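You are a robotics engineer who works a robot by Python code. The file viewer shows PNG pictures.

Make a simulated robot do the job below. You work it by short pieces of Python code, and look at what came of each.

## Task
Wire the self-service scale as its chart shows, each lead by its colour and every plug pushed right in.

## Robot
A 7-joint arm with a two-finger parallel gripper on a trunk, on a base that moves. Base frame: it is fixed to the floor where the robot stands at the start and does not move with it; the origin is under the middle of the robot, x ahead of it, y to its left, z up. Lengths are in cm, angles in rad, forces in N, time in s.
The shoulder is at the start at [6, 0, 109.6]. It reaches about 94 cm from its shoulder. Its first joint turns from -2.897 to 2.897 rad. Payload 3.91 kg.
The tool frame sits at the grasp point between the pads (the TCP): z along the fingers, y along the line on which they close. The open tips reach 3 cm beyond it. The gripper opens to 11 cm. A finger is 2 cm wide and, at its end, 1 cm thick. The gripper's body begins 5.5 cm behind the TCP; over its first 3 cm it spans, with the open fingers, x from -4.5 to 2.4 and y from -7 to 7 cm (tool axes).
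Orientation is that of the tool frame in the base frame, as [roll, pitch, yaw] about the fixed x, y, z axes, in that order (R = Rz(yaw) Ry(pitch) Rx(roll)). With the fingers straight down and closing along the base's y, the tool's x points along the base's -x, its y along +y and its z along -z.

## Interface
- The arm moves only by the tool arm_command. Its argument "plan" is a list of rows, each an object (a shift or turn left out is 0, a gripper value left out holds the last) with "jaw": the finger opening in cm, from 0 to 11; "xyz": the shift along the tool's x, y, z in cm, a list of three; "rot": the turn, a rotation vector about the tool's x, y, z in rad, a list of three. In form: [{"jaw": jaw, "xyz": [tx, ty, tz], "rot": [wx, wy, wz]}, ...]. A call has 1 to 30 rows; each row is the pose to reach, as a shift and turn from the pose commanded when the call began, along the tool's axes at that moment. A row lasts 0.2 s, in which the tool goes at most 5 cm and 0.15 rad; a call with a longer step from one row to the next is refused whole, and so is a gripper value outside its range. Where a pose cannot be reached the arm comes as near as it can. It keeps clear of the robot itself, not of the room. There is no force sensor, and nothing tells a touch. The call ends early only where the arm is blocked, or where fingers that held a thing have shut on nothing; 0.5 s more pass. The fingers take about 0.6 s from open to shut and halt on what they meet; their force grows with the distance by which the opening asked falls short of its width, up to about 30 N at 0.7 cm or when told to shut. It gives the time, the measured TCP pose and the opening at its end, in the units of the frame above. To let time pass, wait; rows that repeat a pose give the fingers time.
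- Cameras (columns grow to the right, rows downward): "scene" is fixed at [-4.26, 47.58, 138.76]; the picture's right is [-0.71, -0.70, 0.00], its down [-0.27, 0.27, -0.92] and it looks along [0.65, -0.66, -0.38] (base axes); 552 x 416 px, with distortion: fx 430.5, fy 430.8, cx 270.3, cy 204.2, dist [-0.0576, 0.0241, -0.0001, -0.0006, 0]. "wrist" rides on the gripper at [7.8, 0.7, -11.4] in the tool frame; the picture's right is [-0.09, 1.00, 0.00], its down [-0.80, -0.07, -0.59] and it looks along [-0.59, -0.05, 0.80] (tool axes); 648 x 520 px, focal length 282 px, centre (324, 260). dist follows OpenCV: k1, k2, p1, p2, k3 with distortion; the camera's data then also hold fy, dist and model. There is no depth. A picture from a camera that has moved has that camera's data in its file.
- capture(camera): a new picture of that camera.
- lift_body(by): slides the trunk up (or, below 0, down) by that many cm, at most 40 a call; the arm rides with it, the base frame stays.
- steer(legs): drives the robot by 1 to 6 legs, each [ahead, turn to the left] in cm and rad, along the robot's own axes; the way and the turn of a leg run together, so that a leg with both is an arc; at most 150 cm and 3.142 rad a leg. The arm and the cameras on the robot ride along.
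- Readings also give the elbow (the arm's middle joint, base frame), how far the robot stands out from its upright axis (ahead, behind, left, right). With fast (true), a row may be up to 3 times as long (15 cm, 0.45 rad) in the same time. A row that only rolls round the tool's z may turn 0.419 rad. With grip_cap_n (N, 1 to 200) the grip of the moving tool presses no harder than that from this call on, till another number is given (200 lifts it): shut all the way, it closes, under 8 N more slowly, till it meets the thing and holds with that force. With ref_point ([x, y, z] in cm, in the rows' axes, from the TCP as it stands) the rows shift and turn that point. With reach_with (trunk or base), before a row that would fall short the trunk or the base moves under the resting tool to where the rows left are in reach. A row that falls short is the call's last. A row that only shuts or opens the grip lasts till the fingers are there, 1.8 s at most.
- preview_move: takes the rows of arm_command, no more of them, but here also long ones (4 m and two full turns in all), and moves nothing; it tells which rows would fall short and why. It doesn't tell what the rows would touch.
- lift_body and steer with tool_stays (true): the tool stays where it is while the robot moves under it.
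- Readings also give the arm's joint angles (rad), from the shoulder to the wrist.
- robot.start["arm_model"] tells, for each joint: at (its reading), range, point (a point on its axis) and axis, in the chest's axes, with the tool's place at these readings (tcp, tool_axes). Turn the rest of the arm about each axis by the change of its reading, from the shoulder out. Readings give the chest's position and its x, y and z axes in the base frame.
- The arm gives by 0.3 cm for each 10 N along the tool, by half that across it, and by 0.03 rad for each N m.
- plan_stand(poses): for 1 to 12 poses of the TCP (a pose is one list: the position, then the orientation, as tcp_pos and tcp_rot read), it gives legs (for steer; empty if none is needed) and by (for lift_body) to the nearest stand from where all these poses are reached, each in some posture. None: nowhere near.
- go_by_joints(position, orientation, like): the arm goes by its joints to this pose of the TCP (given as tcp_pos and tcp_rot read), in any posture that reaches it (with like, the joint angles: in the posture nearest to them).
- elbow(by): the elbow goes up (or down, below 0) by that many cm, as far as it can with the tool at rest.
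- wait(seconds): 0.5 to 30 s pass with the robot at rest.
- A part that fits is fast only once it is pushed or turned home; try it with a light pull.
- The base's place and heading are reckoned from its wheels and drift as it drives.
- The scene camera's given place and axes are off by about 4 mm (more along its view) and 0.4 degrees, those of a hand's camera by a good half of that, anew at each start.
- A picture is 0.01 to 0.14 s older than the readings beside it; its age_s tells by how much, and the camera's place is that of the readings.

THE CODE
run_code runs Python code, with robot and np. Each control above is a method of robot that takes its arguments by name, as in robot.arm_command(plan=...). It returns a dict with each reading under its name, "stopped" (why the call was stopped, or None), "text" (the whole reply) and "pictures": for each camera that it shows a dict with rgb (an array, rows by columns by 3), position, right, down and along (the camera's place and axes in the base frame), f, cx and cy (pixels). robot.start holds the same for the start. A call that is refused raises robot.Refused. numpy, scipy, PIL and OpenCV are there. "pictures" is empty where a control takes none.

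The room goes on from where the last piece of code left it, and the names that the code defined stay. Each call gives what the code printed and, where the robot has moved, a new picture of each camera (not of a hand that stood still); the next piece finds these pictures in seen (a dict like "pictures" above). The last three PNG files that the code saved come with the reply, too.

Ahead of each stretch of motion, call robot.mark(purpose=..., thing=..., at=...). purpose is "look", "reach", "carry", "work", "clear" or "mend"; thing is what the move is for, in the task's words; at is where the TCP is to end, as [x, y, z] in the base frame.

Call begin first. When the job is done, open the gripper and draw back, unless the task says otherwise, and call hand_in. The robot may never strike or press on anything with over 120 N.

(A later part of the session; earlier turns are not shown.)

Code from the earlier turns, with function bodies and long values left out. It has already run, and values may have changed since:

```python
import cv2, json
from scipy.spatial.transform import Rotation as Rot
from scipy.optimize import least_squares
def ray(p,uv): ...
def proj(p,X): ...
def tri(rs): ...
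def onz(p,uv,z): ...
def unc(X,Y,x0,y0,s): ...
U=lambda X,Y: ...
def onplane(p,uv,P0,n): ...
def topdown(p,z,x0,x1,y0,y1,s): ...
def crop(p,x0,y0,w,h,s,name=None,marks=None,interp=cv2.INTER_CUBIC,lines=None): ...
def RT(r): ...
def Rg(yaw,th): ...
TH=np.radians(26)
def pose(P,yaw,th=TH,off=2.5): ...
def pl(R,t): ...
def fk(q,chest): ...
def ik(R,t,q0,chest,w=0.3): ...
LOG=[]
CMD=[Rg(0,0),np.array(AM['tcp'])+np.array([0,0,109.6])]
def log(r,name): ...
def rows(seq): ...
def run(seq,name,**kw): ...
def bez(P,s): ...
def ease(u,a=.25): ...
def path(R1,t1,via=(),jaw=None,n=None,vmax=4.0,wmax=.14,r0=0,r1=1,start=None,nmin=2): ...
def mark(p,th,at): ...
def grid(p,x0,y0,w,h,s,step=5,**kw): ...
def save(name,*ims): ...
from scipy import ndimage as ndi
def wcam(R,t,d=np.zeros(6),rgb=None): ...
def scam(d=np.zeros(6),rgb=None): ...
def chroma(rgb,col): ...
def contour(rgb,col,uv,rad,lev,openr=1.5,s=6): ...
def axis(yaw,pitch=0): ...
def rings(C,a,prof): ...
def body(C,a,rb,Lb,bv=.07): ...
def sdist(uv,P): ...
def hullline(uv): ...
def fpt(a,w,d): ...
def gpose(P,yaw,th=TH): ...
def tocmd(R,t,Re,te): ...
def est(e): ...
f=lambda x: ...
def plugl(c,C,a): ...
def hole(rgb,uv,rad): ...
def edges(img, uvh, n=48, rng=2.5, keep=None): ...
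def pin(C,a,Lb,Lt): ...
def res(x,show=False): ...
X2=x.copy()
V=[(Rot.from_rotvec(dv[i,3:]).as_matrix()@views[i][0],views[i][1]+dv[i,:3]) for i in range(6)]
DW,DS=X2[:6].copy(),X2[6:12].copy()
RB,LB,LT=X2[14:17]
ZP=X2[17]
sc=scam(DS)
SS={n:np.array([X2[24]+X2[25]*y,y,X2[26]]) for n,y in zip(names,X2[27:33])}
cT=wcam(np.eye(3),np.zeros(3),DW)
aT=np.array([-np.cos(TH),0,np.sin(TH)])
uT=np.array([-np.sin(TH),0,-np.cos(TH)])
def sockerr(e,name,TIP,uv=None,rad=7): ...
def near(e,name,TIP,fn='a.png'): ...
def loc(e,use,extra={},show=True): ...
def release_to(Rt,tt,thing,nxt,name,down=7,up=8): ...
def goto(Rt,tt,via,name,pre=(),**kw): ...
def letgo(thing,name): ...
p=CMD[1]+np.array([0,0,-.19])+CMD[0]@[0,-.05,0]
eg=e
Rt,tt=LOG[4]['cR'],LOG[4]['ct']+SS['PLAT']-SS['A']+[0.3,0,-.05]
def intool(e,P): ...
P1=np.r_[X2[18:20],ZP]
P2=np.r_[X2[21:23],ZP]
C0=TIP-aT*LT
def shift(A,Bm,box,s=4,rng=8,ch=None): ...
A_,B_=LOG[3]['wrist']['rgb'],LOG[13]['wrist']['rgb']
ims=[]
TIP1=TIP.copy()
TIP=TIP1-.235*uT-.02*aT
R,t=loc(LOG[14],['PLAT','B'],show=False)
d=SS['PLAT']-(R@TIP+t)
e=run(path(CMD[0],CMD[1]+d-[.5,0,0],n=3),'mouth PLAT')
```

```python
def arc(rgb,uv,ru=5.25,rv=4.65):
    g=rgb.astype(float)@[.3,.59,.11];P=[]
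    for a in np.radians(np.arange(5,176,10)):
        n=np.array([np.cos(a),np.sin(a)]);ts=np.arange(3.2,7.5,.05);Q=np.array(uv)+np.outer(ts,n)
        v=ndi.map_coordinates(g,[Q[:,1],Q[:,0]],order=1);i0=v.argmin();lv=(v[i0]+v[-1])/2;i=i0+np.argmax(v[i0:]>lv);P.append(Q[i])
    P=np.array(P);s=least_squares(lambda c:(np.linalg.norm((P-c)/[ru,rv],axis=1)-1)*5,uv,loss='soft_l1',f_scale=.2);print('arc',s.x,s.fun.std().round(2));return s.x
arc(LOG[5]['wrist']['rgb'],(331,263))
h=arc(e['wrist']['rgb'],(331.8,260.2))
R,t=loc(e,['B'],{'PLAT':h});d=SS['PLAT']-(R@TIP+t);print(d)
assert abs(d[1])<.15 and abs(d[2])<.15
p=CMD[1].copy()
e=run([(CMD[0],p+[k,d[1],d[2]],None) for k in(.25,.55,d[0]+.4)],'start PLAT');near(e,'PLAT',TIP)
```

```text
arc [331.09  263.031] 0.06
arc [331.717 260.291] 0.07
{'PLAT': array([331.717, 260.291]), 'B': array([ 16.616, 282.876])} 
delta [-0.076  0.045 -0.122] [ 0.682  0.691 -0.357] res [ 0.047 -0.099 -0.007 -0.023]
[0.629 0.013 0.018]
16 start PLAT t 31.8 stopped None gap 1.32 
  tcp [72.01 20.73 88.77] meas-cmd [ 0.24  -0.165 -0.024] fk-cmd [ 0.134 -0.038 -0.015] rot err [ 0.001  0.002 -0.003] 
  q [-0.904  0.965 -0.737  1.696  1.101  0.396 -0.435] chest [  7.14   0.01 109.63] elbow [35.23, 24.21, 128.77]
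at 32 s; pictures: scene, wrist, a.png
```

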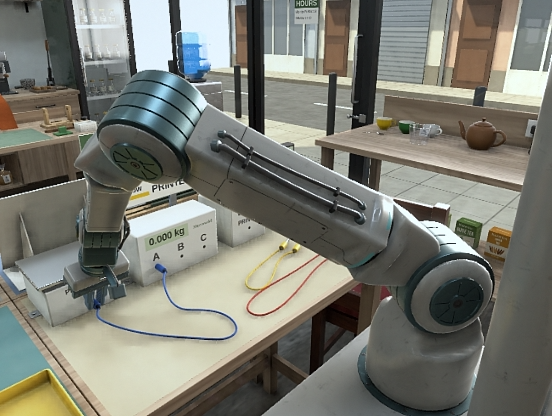

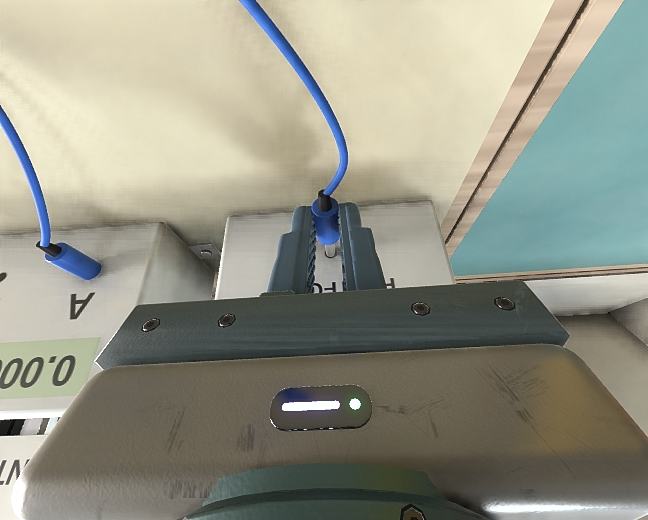

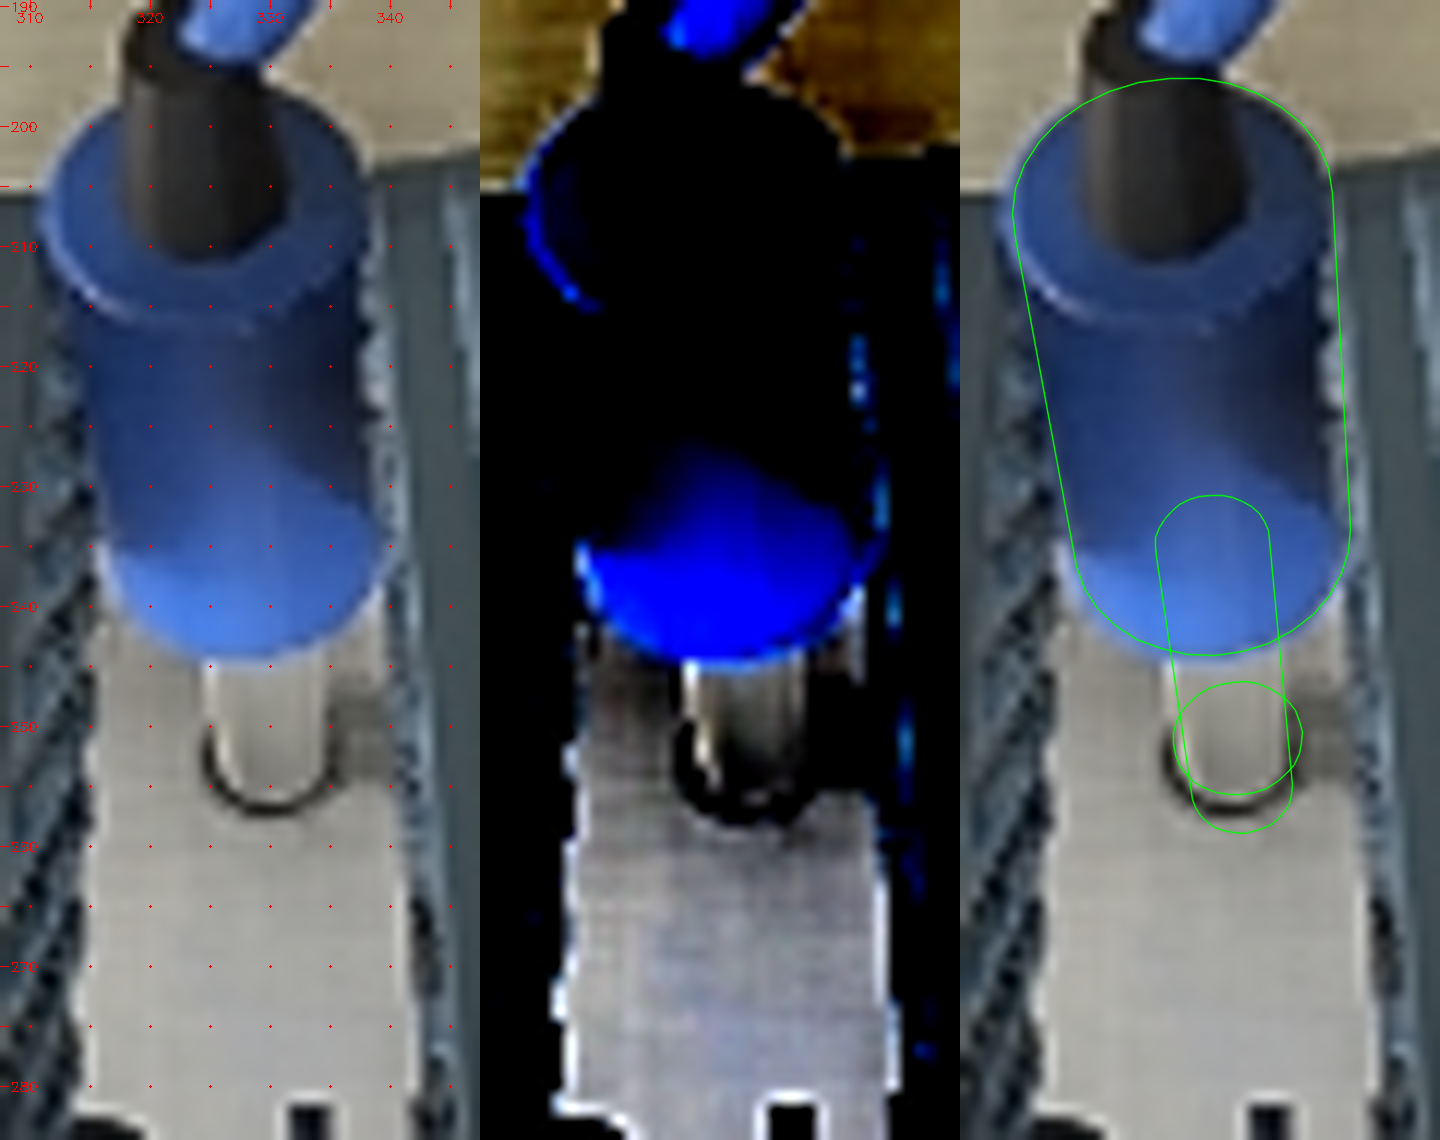

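```python
def facept(c,uv,name): return onplane(c,uv,SS[name],np.array([1.,-X2[25],0]))
def rect(c,P,h,res=.02):
    a=np.arange(-h,h+1e-6,res);Y,Z=np.meshgrid(a,a)
    uv=proj(c,P+np.stack([0*Y.ravel(),Y.ravel(),Z.ravel()],1)).reshape(Y.shape+(2,)).astype(np.float32)
    return cv2.remap(c['rgb'].astype(np.float32),uv[...,0],uv[...,1],cv2.INTER_CUBIC)
def track(e,cref,LM,h=.7,m=.4,show=True):
    R,t=est(e);c=wcam(R,t,DW,e['wrist']['rgb']);ob=[]
    for P in LM:
        M=cv2.matchTemplate(rect(c,P,h+m),rect(cref,P,h),cv2.TM_CCOEFF_NORMED);j,i=np.unravel_index(M.argmax(),M.shape)
        if M.max()>.8: ob.append((P,proj(c,P+[0,i*.02-m,j*.02-m]),M.max()))
    def cam(x): return Rot.from_rotvec(x[3:]).as_matrix()@R,t+x[:3]
    f=lambda x:np.r_[np.concatenate([(proj(wcam(*cam(x),DW),P)-uv)/.3 for P,uv,_ in ob]),x[:3]/.15,x[3:]/.004]
    s=least_squares(f,np.zeros(6),loss='soft_l1')
    if show:print(' ncc',np.array([o[2] for o in ob]),'delta',s.x[:3],'res',s.fun[:-6].round(1))
    return cam(s.x)
def depth(e,name):
    R,t=track(e,CREF,LM);d=SS[name]-(R@TIP+t)
    print(' socket-tip',d,'pose-cmd',t-e['ct'],'slip',shift(CREF['rgb'],e['wrist']['rgb'],(315,200,335,218))[0]);return d
R,t=loc(LOG[15],['B'],{'PLAT':h},show=False);CREF=wcam(R,t,DW,LOG[15]['wrist']['rgb'])
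LM=[facept(CREF,uv,'PLAT') for uv in[(234,226),(428,211),(95,310),(169,232)]];print(np.array(LM))
d=depth(e,'PLAT')
e=run(path(CMD[0],CMD[1]+[2.83+d[0]+.8,0,0],n=7),'home PLAT');near(e,'PLAT',TIP);d=depth(e,'PLAT')
```

```text
[[76.833 13.221 82.299]
 [76.894 28.683 82.33 ]
 [76.795  3.728 88.701]
 [76.811  7.819 82.385]]
 ncc [0.935 0.909 0.992 0.978] delta [-0.117  0.062 -0.055] res [-0.3 -0.7  0.1  0.1 -0.   0.1  0.3  0.2]
 socket-tip [-0.516 -0.055  0.003] pose-cmd [-0.104  0.074 -0.09 ] slip [-0.003 -0.195]
17 home PLAT t 33.5 stopped None gap 1.32 
  tcp [74.29 20.85 88.88] meas-cmd [-0.594 -0.045  0.086] fk-cmd [-0.59  -0.092 -0.034] rot err [-0.001  0.021 -0.003] 
  q [-0.874  1.023 -0.77   1.585  1.049  0.487 -0.365] chest [  7.07   0.03 109.68] elbow [37.11, 24.27, 126.77]
 ncc [0.853 0.869 0.993 0.878] delta [-0.186  0.067  0.153] res [-0.2 -0.2  0.6  0.2  0.4 -0.7 -1.2  1. ]
 socket-tip [-2.84  -0.007  0.004] pose-cmd [-0.827  0.005  0.049] slip [-0.024 -0.577]
at 34 s; pictures: scene, wrist, a.png
```

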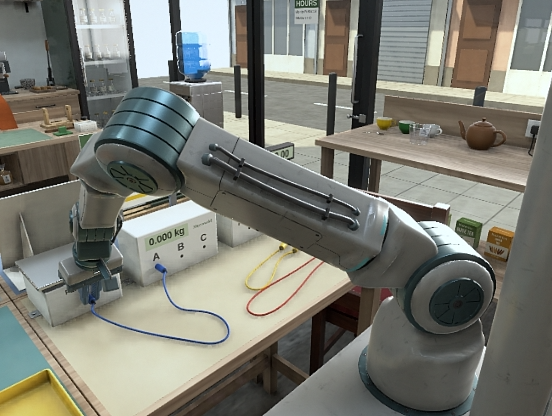

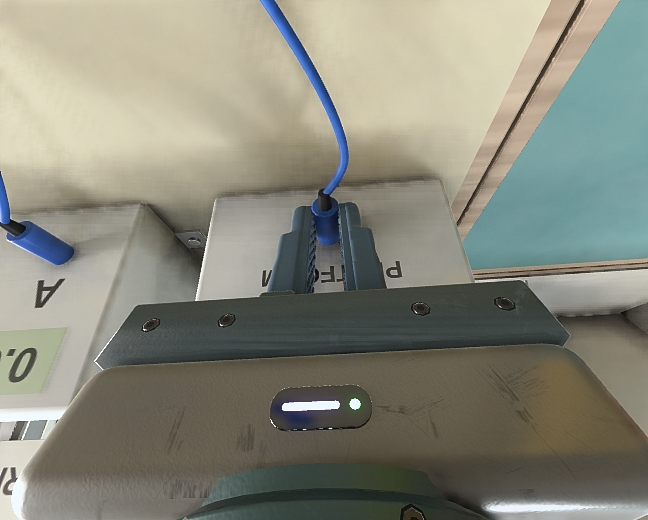

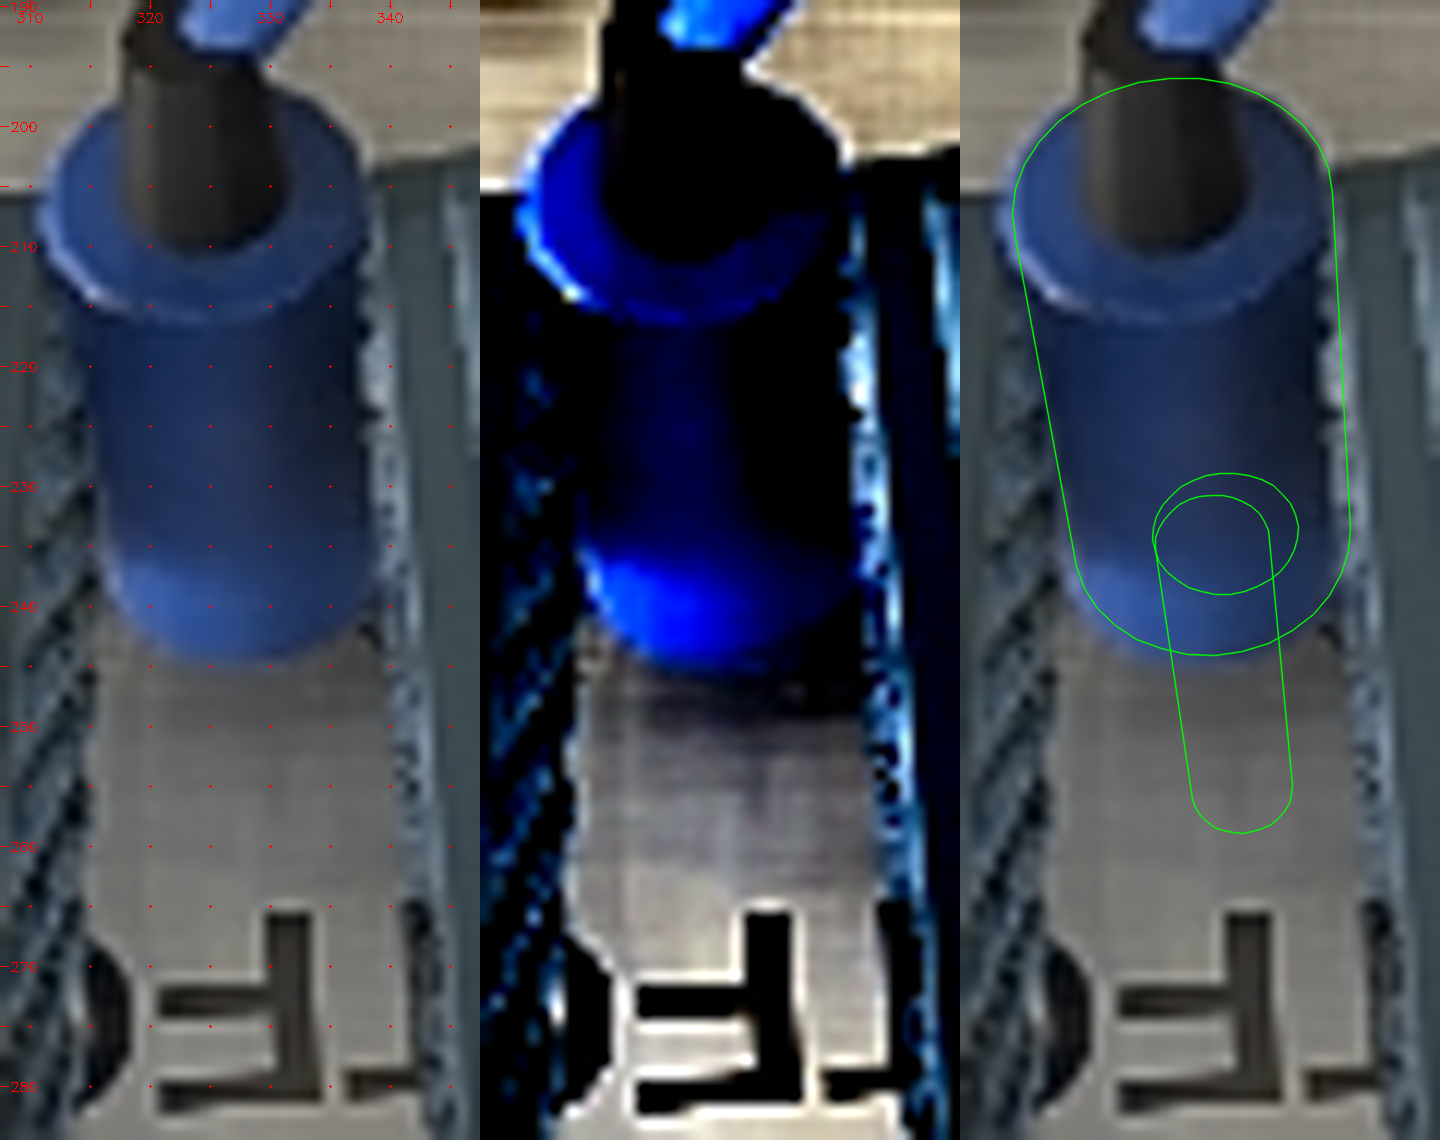

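```python
d0=d.copy();eh=e
e=run(path(CMD[0],CMD[1]+[.2,0,0],n=1),'press PLAT');d=depth(e,'PLAT')
print(shift(eh['wrist']['rgb'],e['wrist']['rgb'],(319,262,337,286)))
if abs(d[0]-d0[0])<.07:
    mark('work','blue lead, light pull on the plug in PLATFORM',CMD[1]+[-1.1,0,0])
    e=run(path(CMD[0],CMD[1]+[-1.1,0,0],n=3),'pull PLAT');d=depth(e,'PLAT')
    print(shift(eh['wrist']['rgb'],e['wrist']['rgb'],(319,262,337,286)))
near(e,'PLAT',TIP)
```

```text
18 press PLAT t 34.0 stopped None gap 1.32 
  tcp [74.32 20.85 88.9 ] meas-cmd [-0.764 -0.045  0.106] fk-cmd [-0.793 -0.154 -0.063] rot err [-0.001  0.026 -0.004] 
  q [-0.874  1.028 -0.775  1.576  1.042  0.499 -0.356] chest [  6.97  -0.07 109.65] elbow [36.93, 24.29, 127.27]
 ncc [0.854 0.872 0.986 0.912] delta [-0.264  0.038  0.211] res [-0.6 -0.5  0.6  0.4  0.4 -0.2 -0.6  0.4]
 socket-tip [-2.84  -0.016 -0.016] pose-cmd [-1.007  0.013  0.108] slip [-0.087 -0.684]
(array([-0.072, -0.176]), np.float32(0.9527964))
19 pull PLAT t 35.0 stopped None gap 1.32 
  tcp [74.26 20.84 88.87] meas-cmd [ 0.276 -0.055  0.076] fk-cmd [ 0.227 -0.044  0.145] rot err [ 0.002  0.006 -0.002] 
  q [-0.874  1.007 -0.754  1.607  1.061  0.452 -0.386] chest [  7.2    0.04 109.72] elbow [36.71, 24.29, 127.61]
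 ncc [0.929 0.879 0.99  0.954] delta [-0.022  0.052 -0.024] res [-0.3 -0.6  0.3  0.4  0.5  0.1 -0.6  0. ]
 socket-tip [-2.833 -0.033 -0.045] pose-cmd [0.025 0.028 0.012] slip [ 0.001 -0.198]
(array([ 0.104, -0.304]), np.float32(0.93588847))
at 35 s; pictures: scene, wrist, a.png
```

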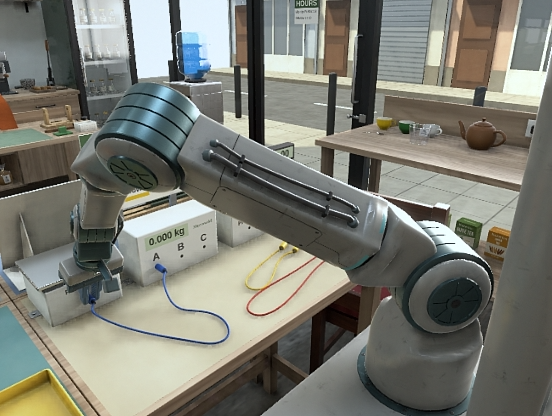

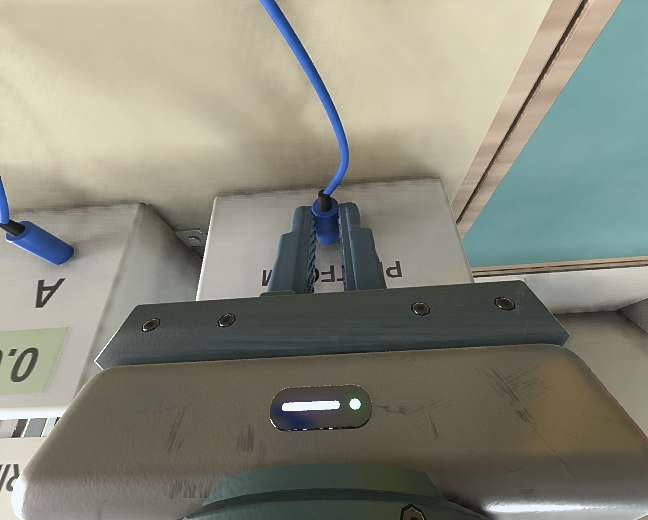

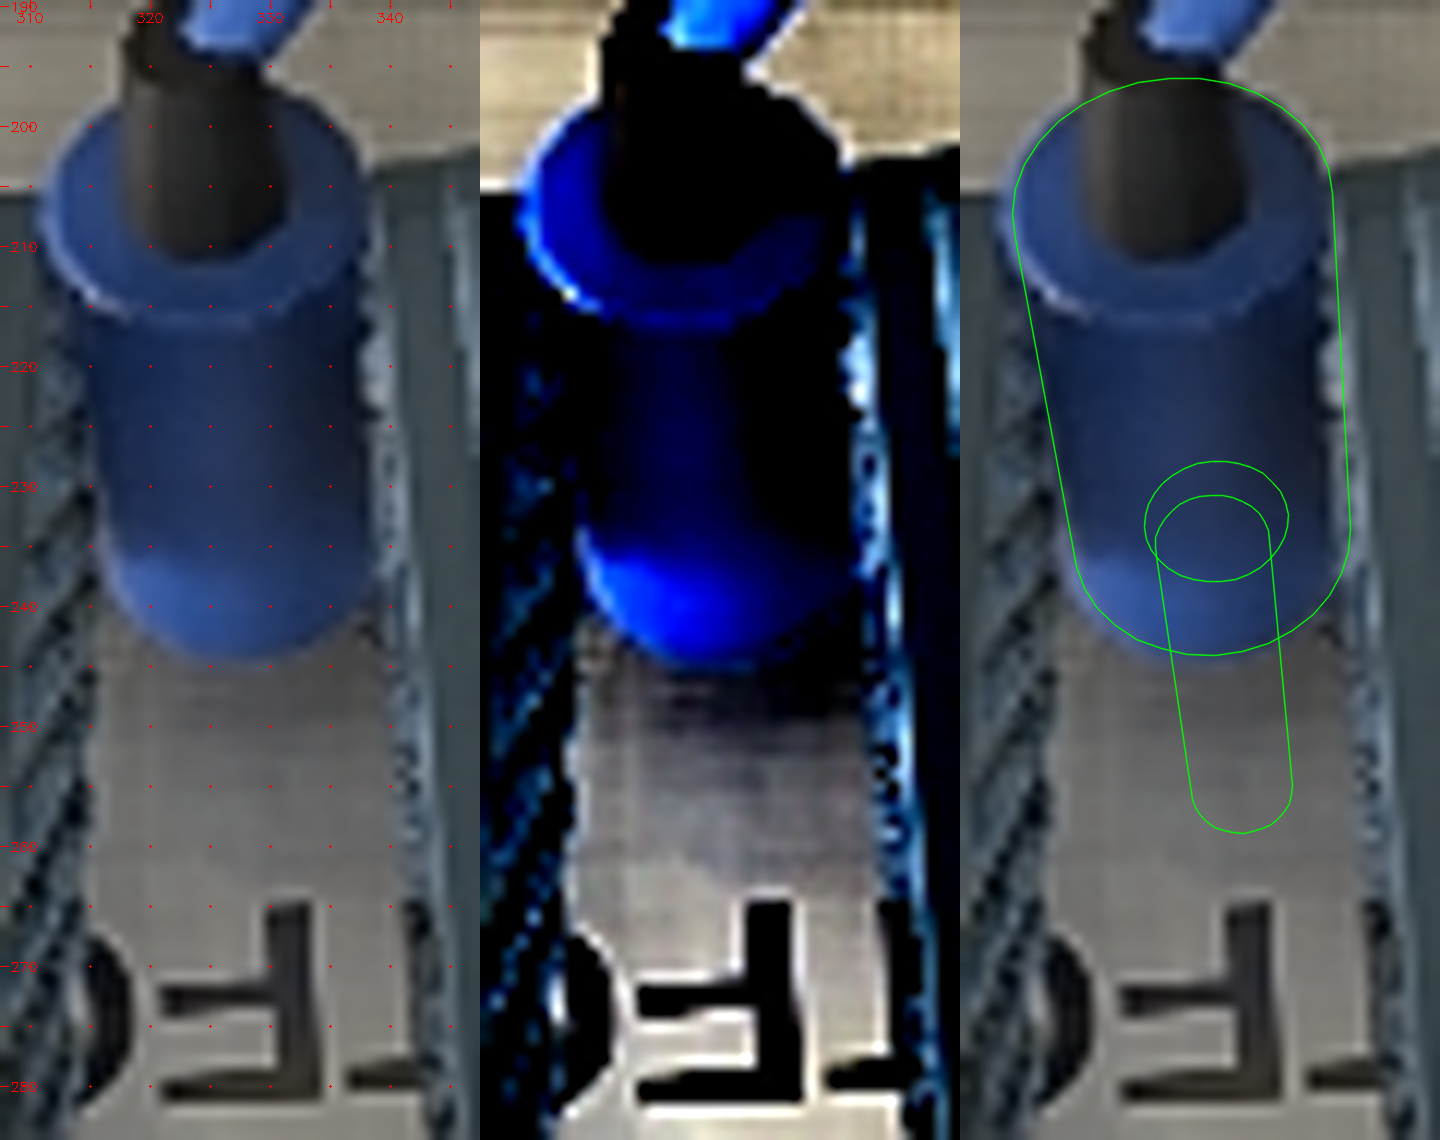

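```python
def chan(rgb,col):
    a=rgb.astype(float);return {'b':a[...,0],'y':a[...,2],'r':a[...,1]}[col]
def fitplug(c,col,P,yaw,tip=None,z=None,it=3,rng=2.5):
    x=np.r_[P[:2],yaw];z=ZP if z is None else z
    for k in range(it):
        C=np.r_[x[:2],z];a=axis(x[2]);back=proj(c,C-a)-proj(c,C);back/=np.linalg.norm(back)
        E=edges(chan(c['rgb'],col),hullline(proj(c,body(C,a,RB,LB))),keep=lambda p,n:n@back<.75,rng=rng if k==0 else 2.5)
        def f(x):
            C=np.r_[x[:2],z];a=axis(x[2]);r=sdist(proj(c,body(C,a,RB,LB)),E)
            return r if tip is None else np.r_[r,(proj(c,C+a*LT)-tip)]
        s=least_squares(f,x,loss='soft_l1',f_scale=.4);x=s.x
    print(' fit',x,len(E),s.fun.mean().round(2),s.fun.std().round(2));return np.r_[x[:2],z],x[2]
c0=wcam(*V[1],DW,LOG[0]['wrist']['rgb']);PL={}
for k,uv,tip in[('y1',(317,272.5),(303,277)),('y2',(309.5,261.5),(295,266.5)),('r1',(267,237),(249,239.5)),('r2',(262,222),(243.5,224))]:
    P=onz(c0,uv,ZP);T=onz(c0,tip,ZP);PL[k]=fitplug(c0,k[0],P,np.arctan2(*(T-P)[1::-1]),tip=tip)
L=sum([plugl(c0,P,axis(y)) for P,y in PL.values()],[]);save('a.png',grid(c0,235,210,100,75,12,lines=L))
L=sum([plugl(sc,P,axis(y)) for P,y in PL.values()],[]);save('b.png',grid(LOG[13]['scene'],265,225,105,50,12,lines=L))
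```

```text
fit [ 66.657 -30.177  -1.192] 40 0.48 0.47
 fit [ 63.141 -31.504  -1.187] 40 0.53 0.56
 fit [ 55.627 -40.484  -1.501] 40 0.03 0.19
 fit [ 51.747 -40.794  -1.506] 40 0.05 0.23
at 35 s; pictures: a.png, b.png
```

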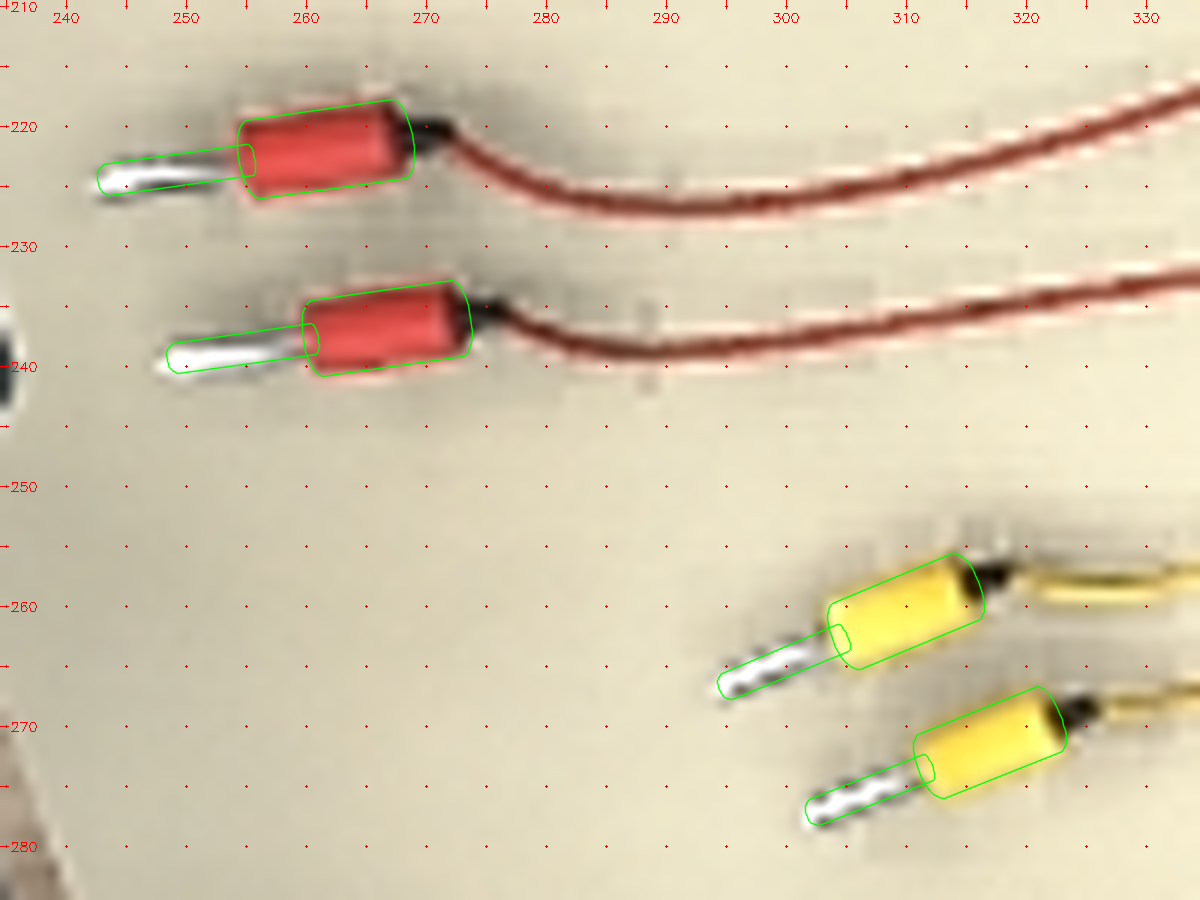

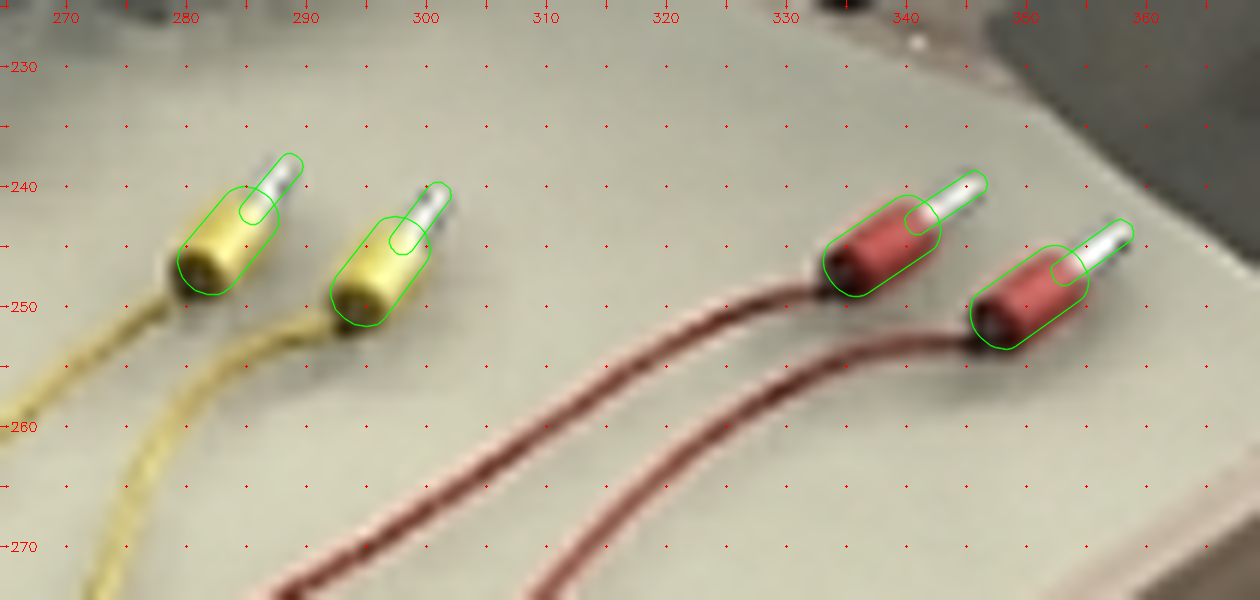

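```python
def flush(e,name,R,t,fn='b.png'):
    c=wcam(R,t,DW,e['wrist']['rgb']);Pc=SS[name]-[LB/2,0,0];uv=proj(c,Pc)
    save(fn,crop(c,uv[0]-40,uv[1]-50,80,100,7),crop(c,uv[0]-40,uv[1]-50,80,100,7,lines=plugl(c,Pc,axis(0))[:1]))
e=letgo('blue lead, plug in PLATFORM','off PLAT');flush(e,'PLAT',*track(e,CREF,LM))
CG=1.47*aT-2.50*uT
def gp(P,yaw):
    R=Rg(yaw,TH);return R,np.array(P)-R@CG
Rt,tt=gp(*PL['y1'])
mark('reach','yellow lead, first plug',tt)
e=goto(Rt,tt+[0,0,3.5],[CMD[1]+[-6,-3,3],tt+[-2,6,10]],'pre y1',r0=.15,r1=.95)
def look(e,keys):
    c=wcam(*est(e),DW,e['wrist']['rgb']);o={k:fitplug(c,k[0],*PL[k],rng=5) for k in keys}
    L=sum([plugl(c,P,axis(y)) for P,y in o.values()],[]);uv=proj(c,np.mean([P for P,y in o.values()],0))
    save('a.png',grid(c,uv[0]-70,uv[1]-50,140,110,9,lines=L));return o
o=look(e,['y1','y2'])
```

```text
20 off PLAT t 36.5 stopped None gap 3.25 
  tcp [71.7  20.79 92.09] meas-cmd [-0.084 -0.105  0.096] fk-cmd [-0.035 -0.025  0.164] rot err [-0.005 -0.002 -0.001] 
  q [-0.949  0.925 -0.806  1.703  1.038  0.454 -0.382] chest [  7.15   0.04 109.77] elbow [33.84, 24.28, 130.36]
 ncc [0.885 0.881 0.987 0.956] delta [-0.063  0.081  0.01 ] res [-0.1 -0.   0.1  0.2  0.2  0.5 -0.1 -0.9]
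23 every row is in reach
21 pre y1 t 41.5 stopped None gap 3.25 
  tcp [ 65.98 -28.98  88.86] meas-cmd [-0.133 -0.169  0.03 ] fk-cmd [-0.003  0.049  0.16 ] rot err [ 0.003  0.001 -0.006] 
  q [-0.288  1.14  -1.047  1.705  1.14   0.59   0.017] chest [  7.16   0.01 109.68] elbow [47.93, 7.0, 123.66]
 fit [ 66.85  -30.131  -1.205] 35 0.35 0.66
 fit [ 63.27  -31.465  -1.205] 31 0.19 0.88
at 41 s; pictures: scene, wrist, b.png, a.png
```

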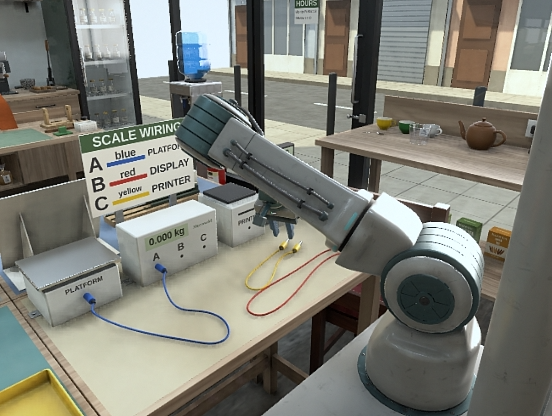

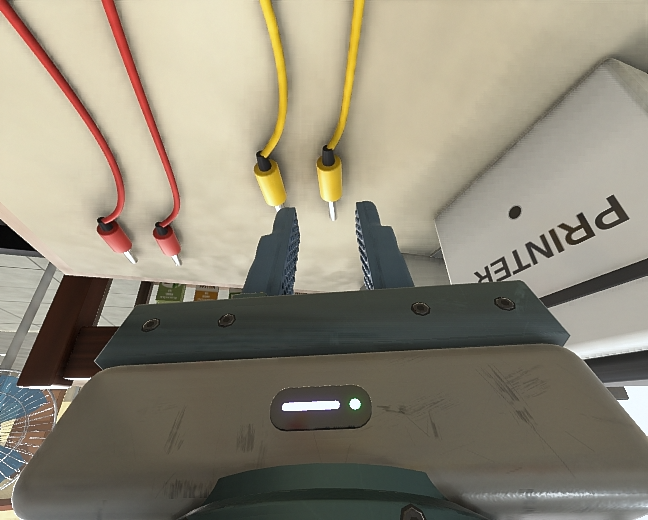

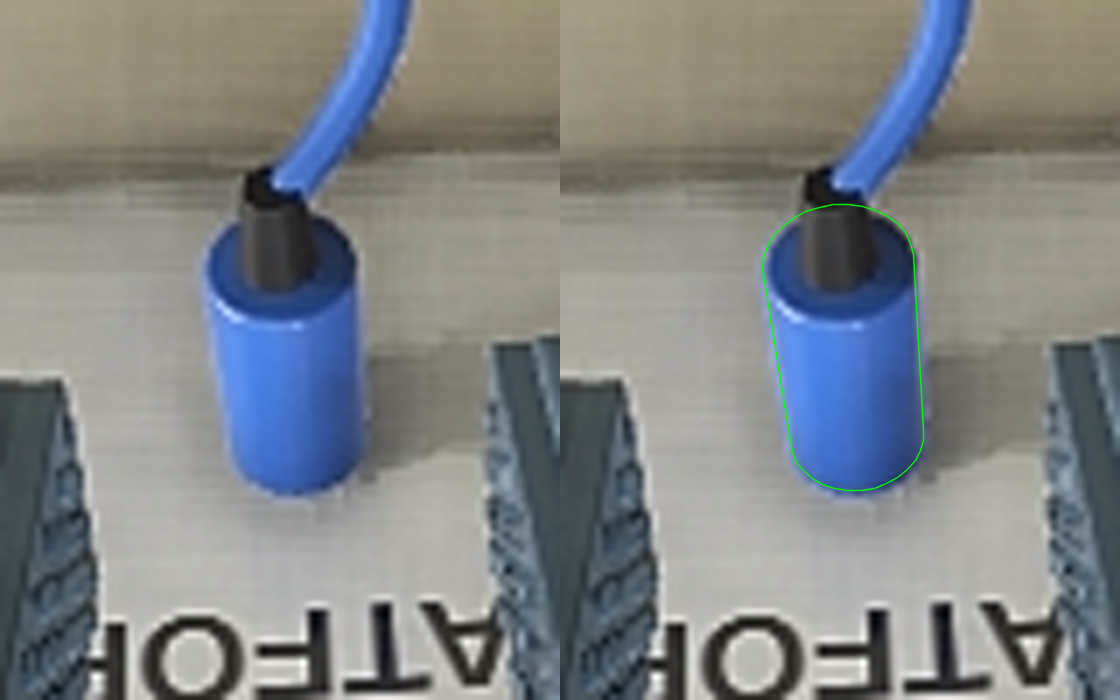

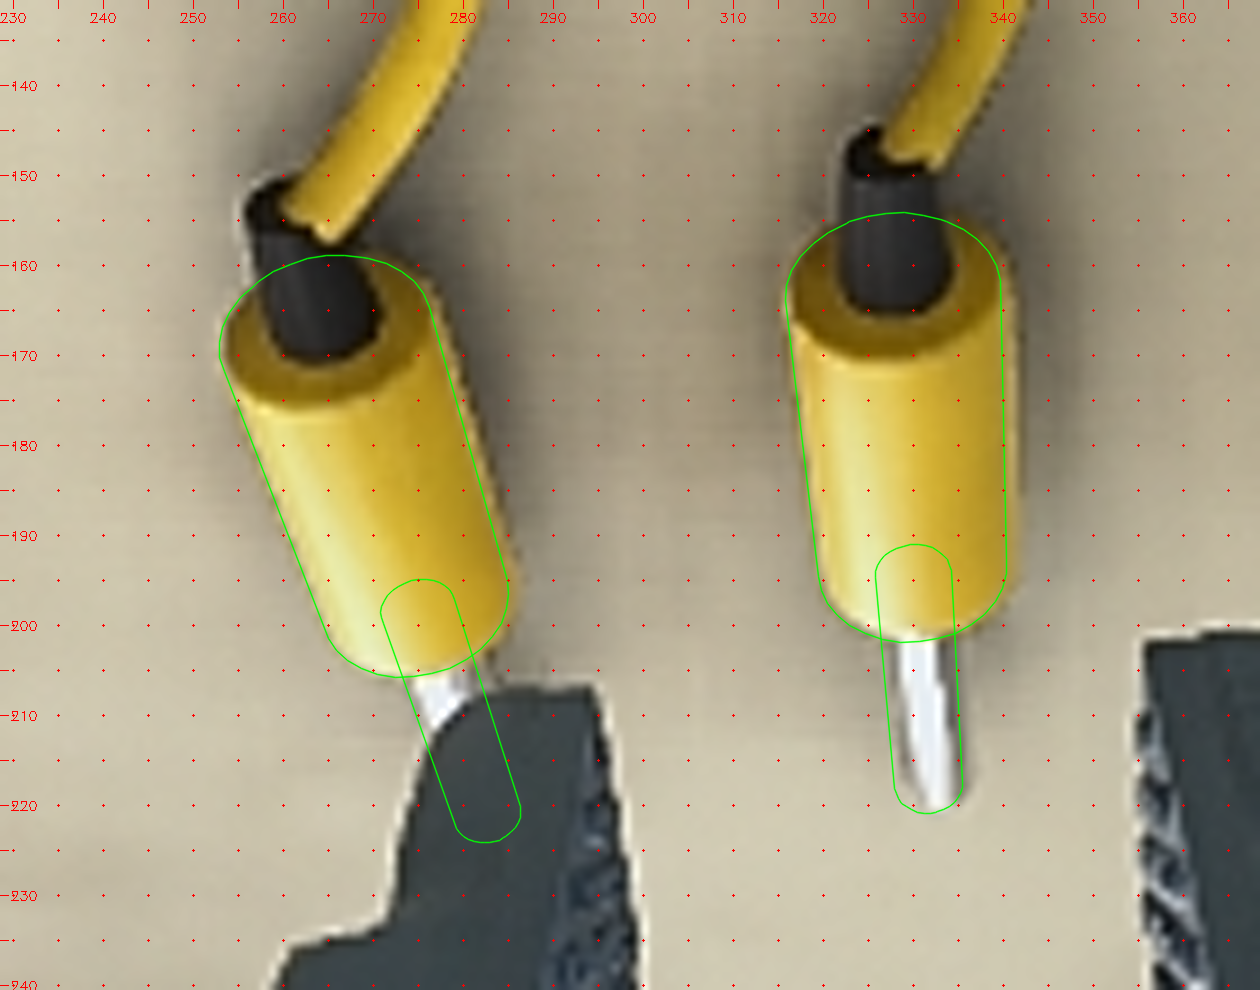

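```python
PL.update(o)
def descend(e,P,yaw,name):
    Rt,tt=tocmd(*gp(P+[0,0,.03],yaw),*est(e))
    e=run(path(Rt,tt,n=4),name)
    save('a.png',grid(e['wrist'],290,185,80,85,9),grid(LOG[2]['wrist'],290,185,80,85,9));return e
EY=e
e=descend(e,PL['y1'][0]+.03*axis(-1.2+np.pi/2),-1.198,'at y1')
```

```text
22 at y1 t 42.5 stopped None gap 3.25 
  tcp [ 66.51 -28.89  85.17] meas-cmd [ 0.024 -0.04  -0.099] fk-cmd [-0.058 -0.01  -0.092] rot err [ 0.001 -0.003  0.002] 
  q [-0.265  1.199 -1.     1.684  1.21   0.543 -0.009] chest [  7.09  -0.06 109.47] elbow [48.53, 6.43, 121.37]
at 43 s; pictures: scene, wrist, a.png
```

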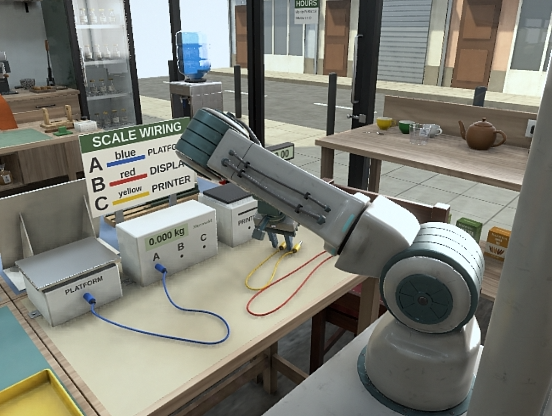

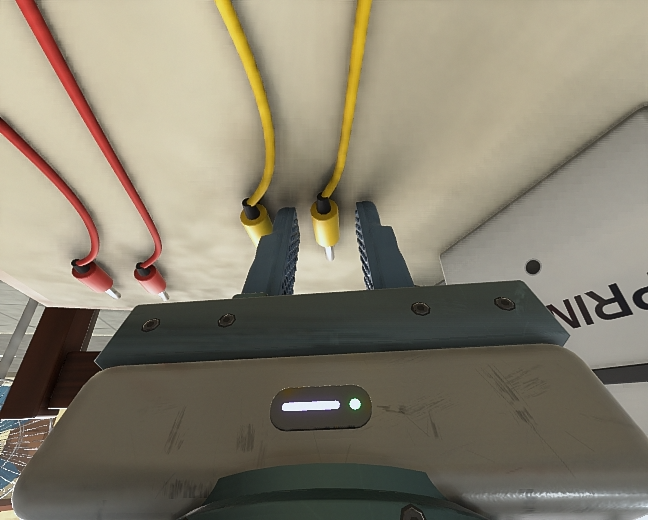

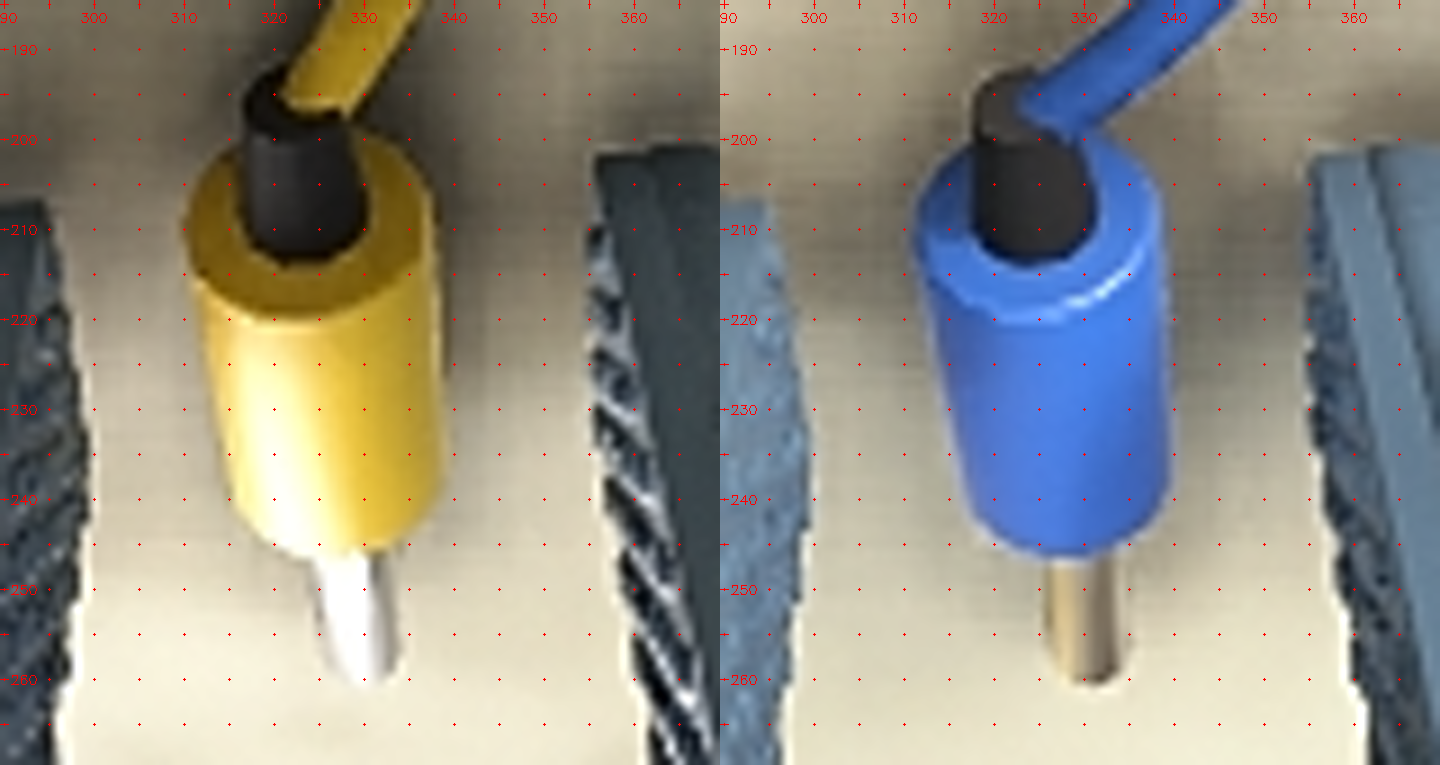

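```python
e=run([(CMD[0],CMD[1]+[0,0,.04],0)],'grip y1');eg=e
assert 1.2<e['gap']<1.5
Rt,tt=LOG[4]['cR'],LOG[4]['ct']+SS['C']-SS['A']+[0.3,0,-.05]
mark('carry','yellow lead, plug for socket C',tt)
e=goto(Rt,tt,[CMD[1]+[-.5,0,6],tt+[-4,-2,2]],'pre C',r0=.1)
TIP=TIP1.copy();near(e,'C',TIP)
R,t=loc(e,['B','C']);print(SS['C']-(R@TIP+t))
save('b.png',grid(eg['wrist'],290,185,80,85,9),grid(LOG[3]['wrist'],290,185,80,85,9))
```

```text
23 grip y1 t 43.1 stopped None gap 1.38 
  tcp [ 66.42 -29.18  85.25] meas-cmd [-0.066 -0.33  -0.059] fk-cmd [ 0.002 -0.064 -0.094] rot err [ 0.002 -0.003 -0.002] 
  q [-0.264  1.199 -1.     1.681  1.206  0.543 -0.007] chest [  7.07  -0.07 109.46] elbow [48.84, 6.01, 121.51]
12 every row is in reach
24 pre C t 46.0 stopped None gap 1.38 
  tcp [ 69.15 -10.83  88.77] meas-cmd [-0.03  -0.127  0.167] fk-cmd [-0.145 -0.143  0.008] rot err [ 0.001  0.003 -0.003] 
  q [-0.152  0.78  -0.487  1.913  1.496  0.393 -1.524] chest [  7.07  -0.07 109.49] elbow [42.48, 2.6, 134.39]
{'B': array([425.137, 263.702]), 'C': array([333.729, 270.096])} 
delta [ 0.052  0.066 -0.165] [ 0.644  0.81  -0.515] res [-0.177  0.104  0.213 -0.171]
[ 1.979  0.087 -0.069]
at 46 s; pictures: scene, wrist, a.png, b.png
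```

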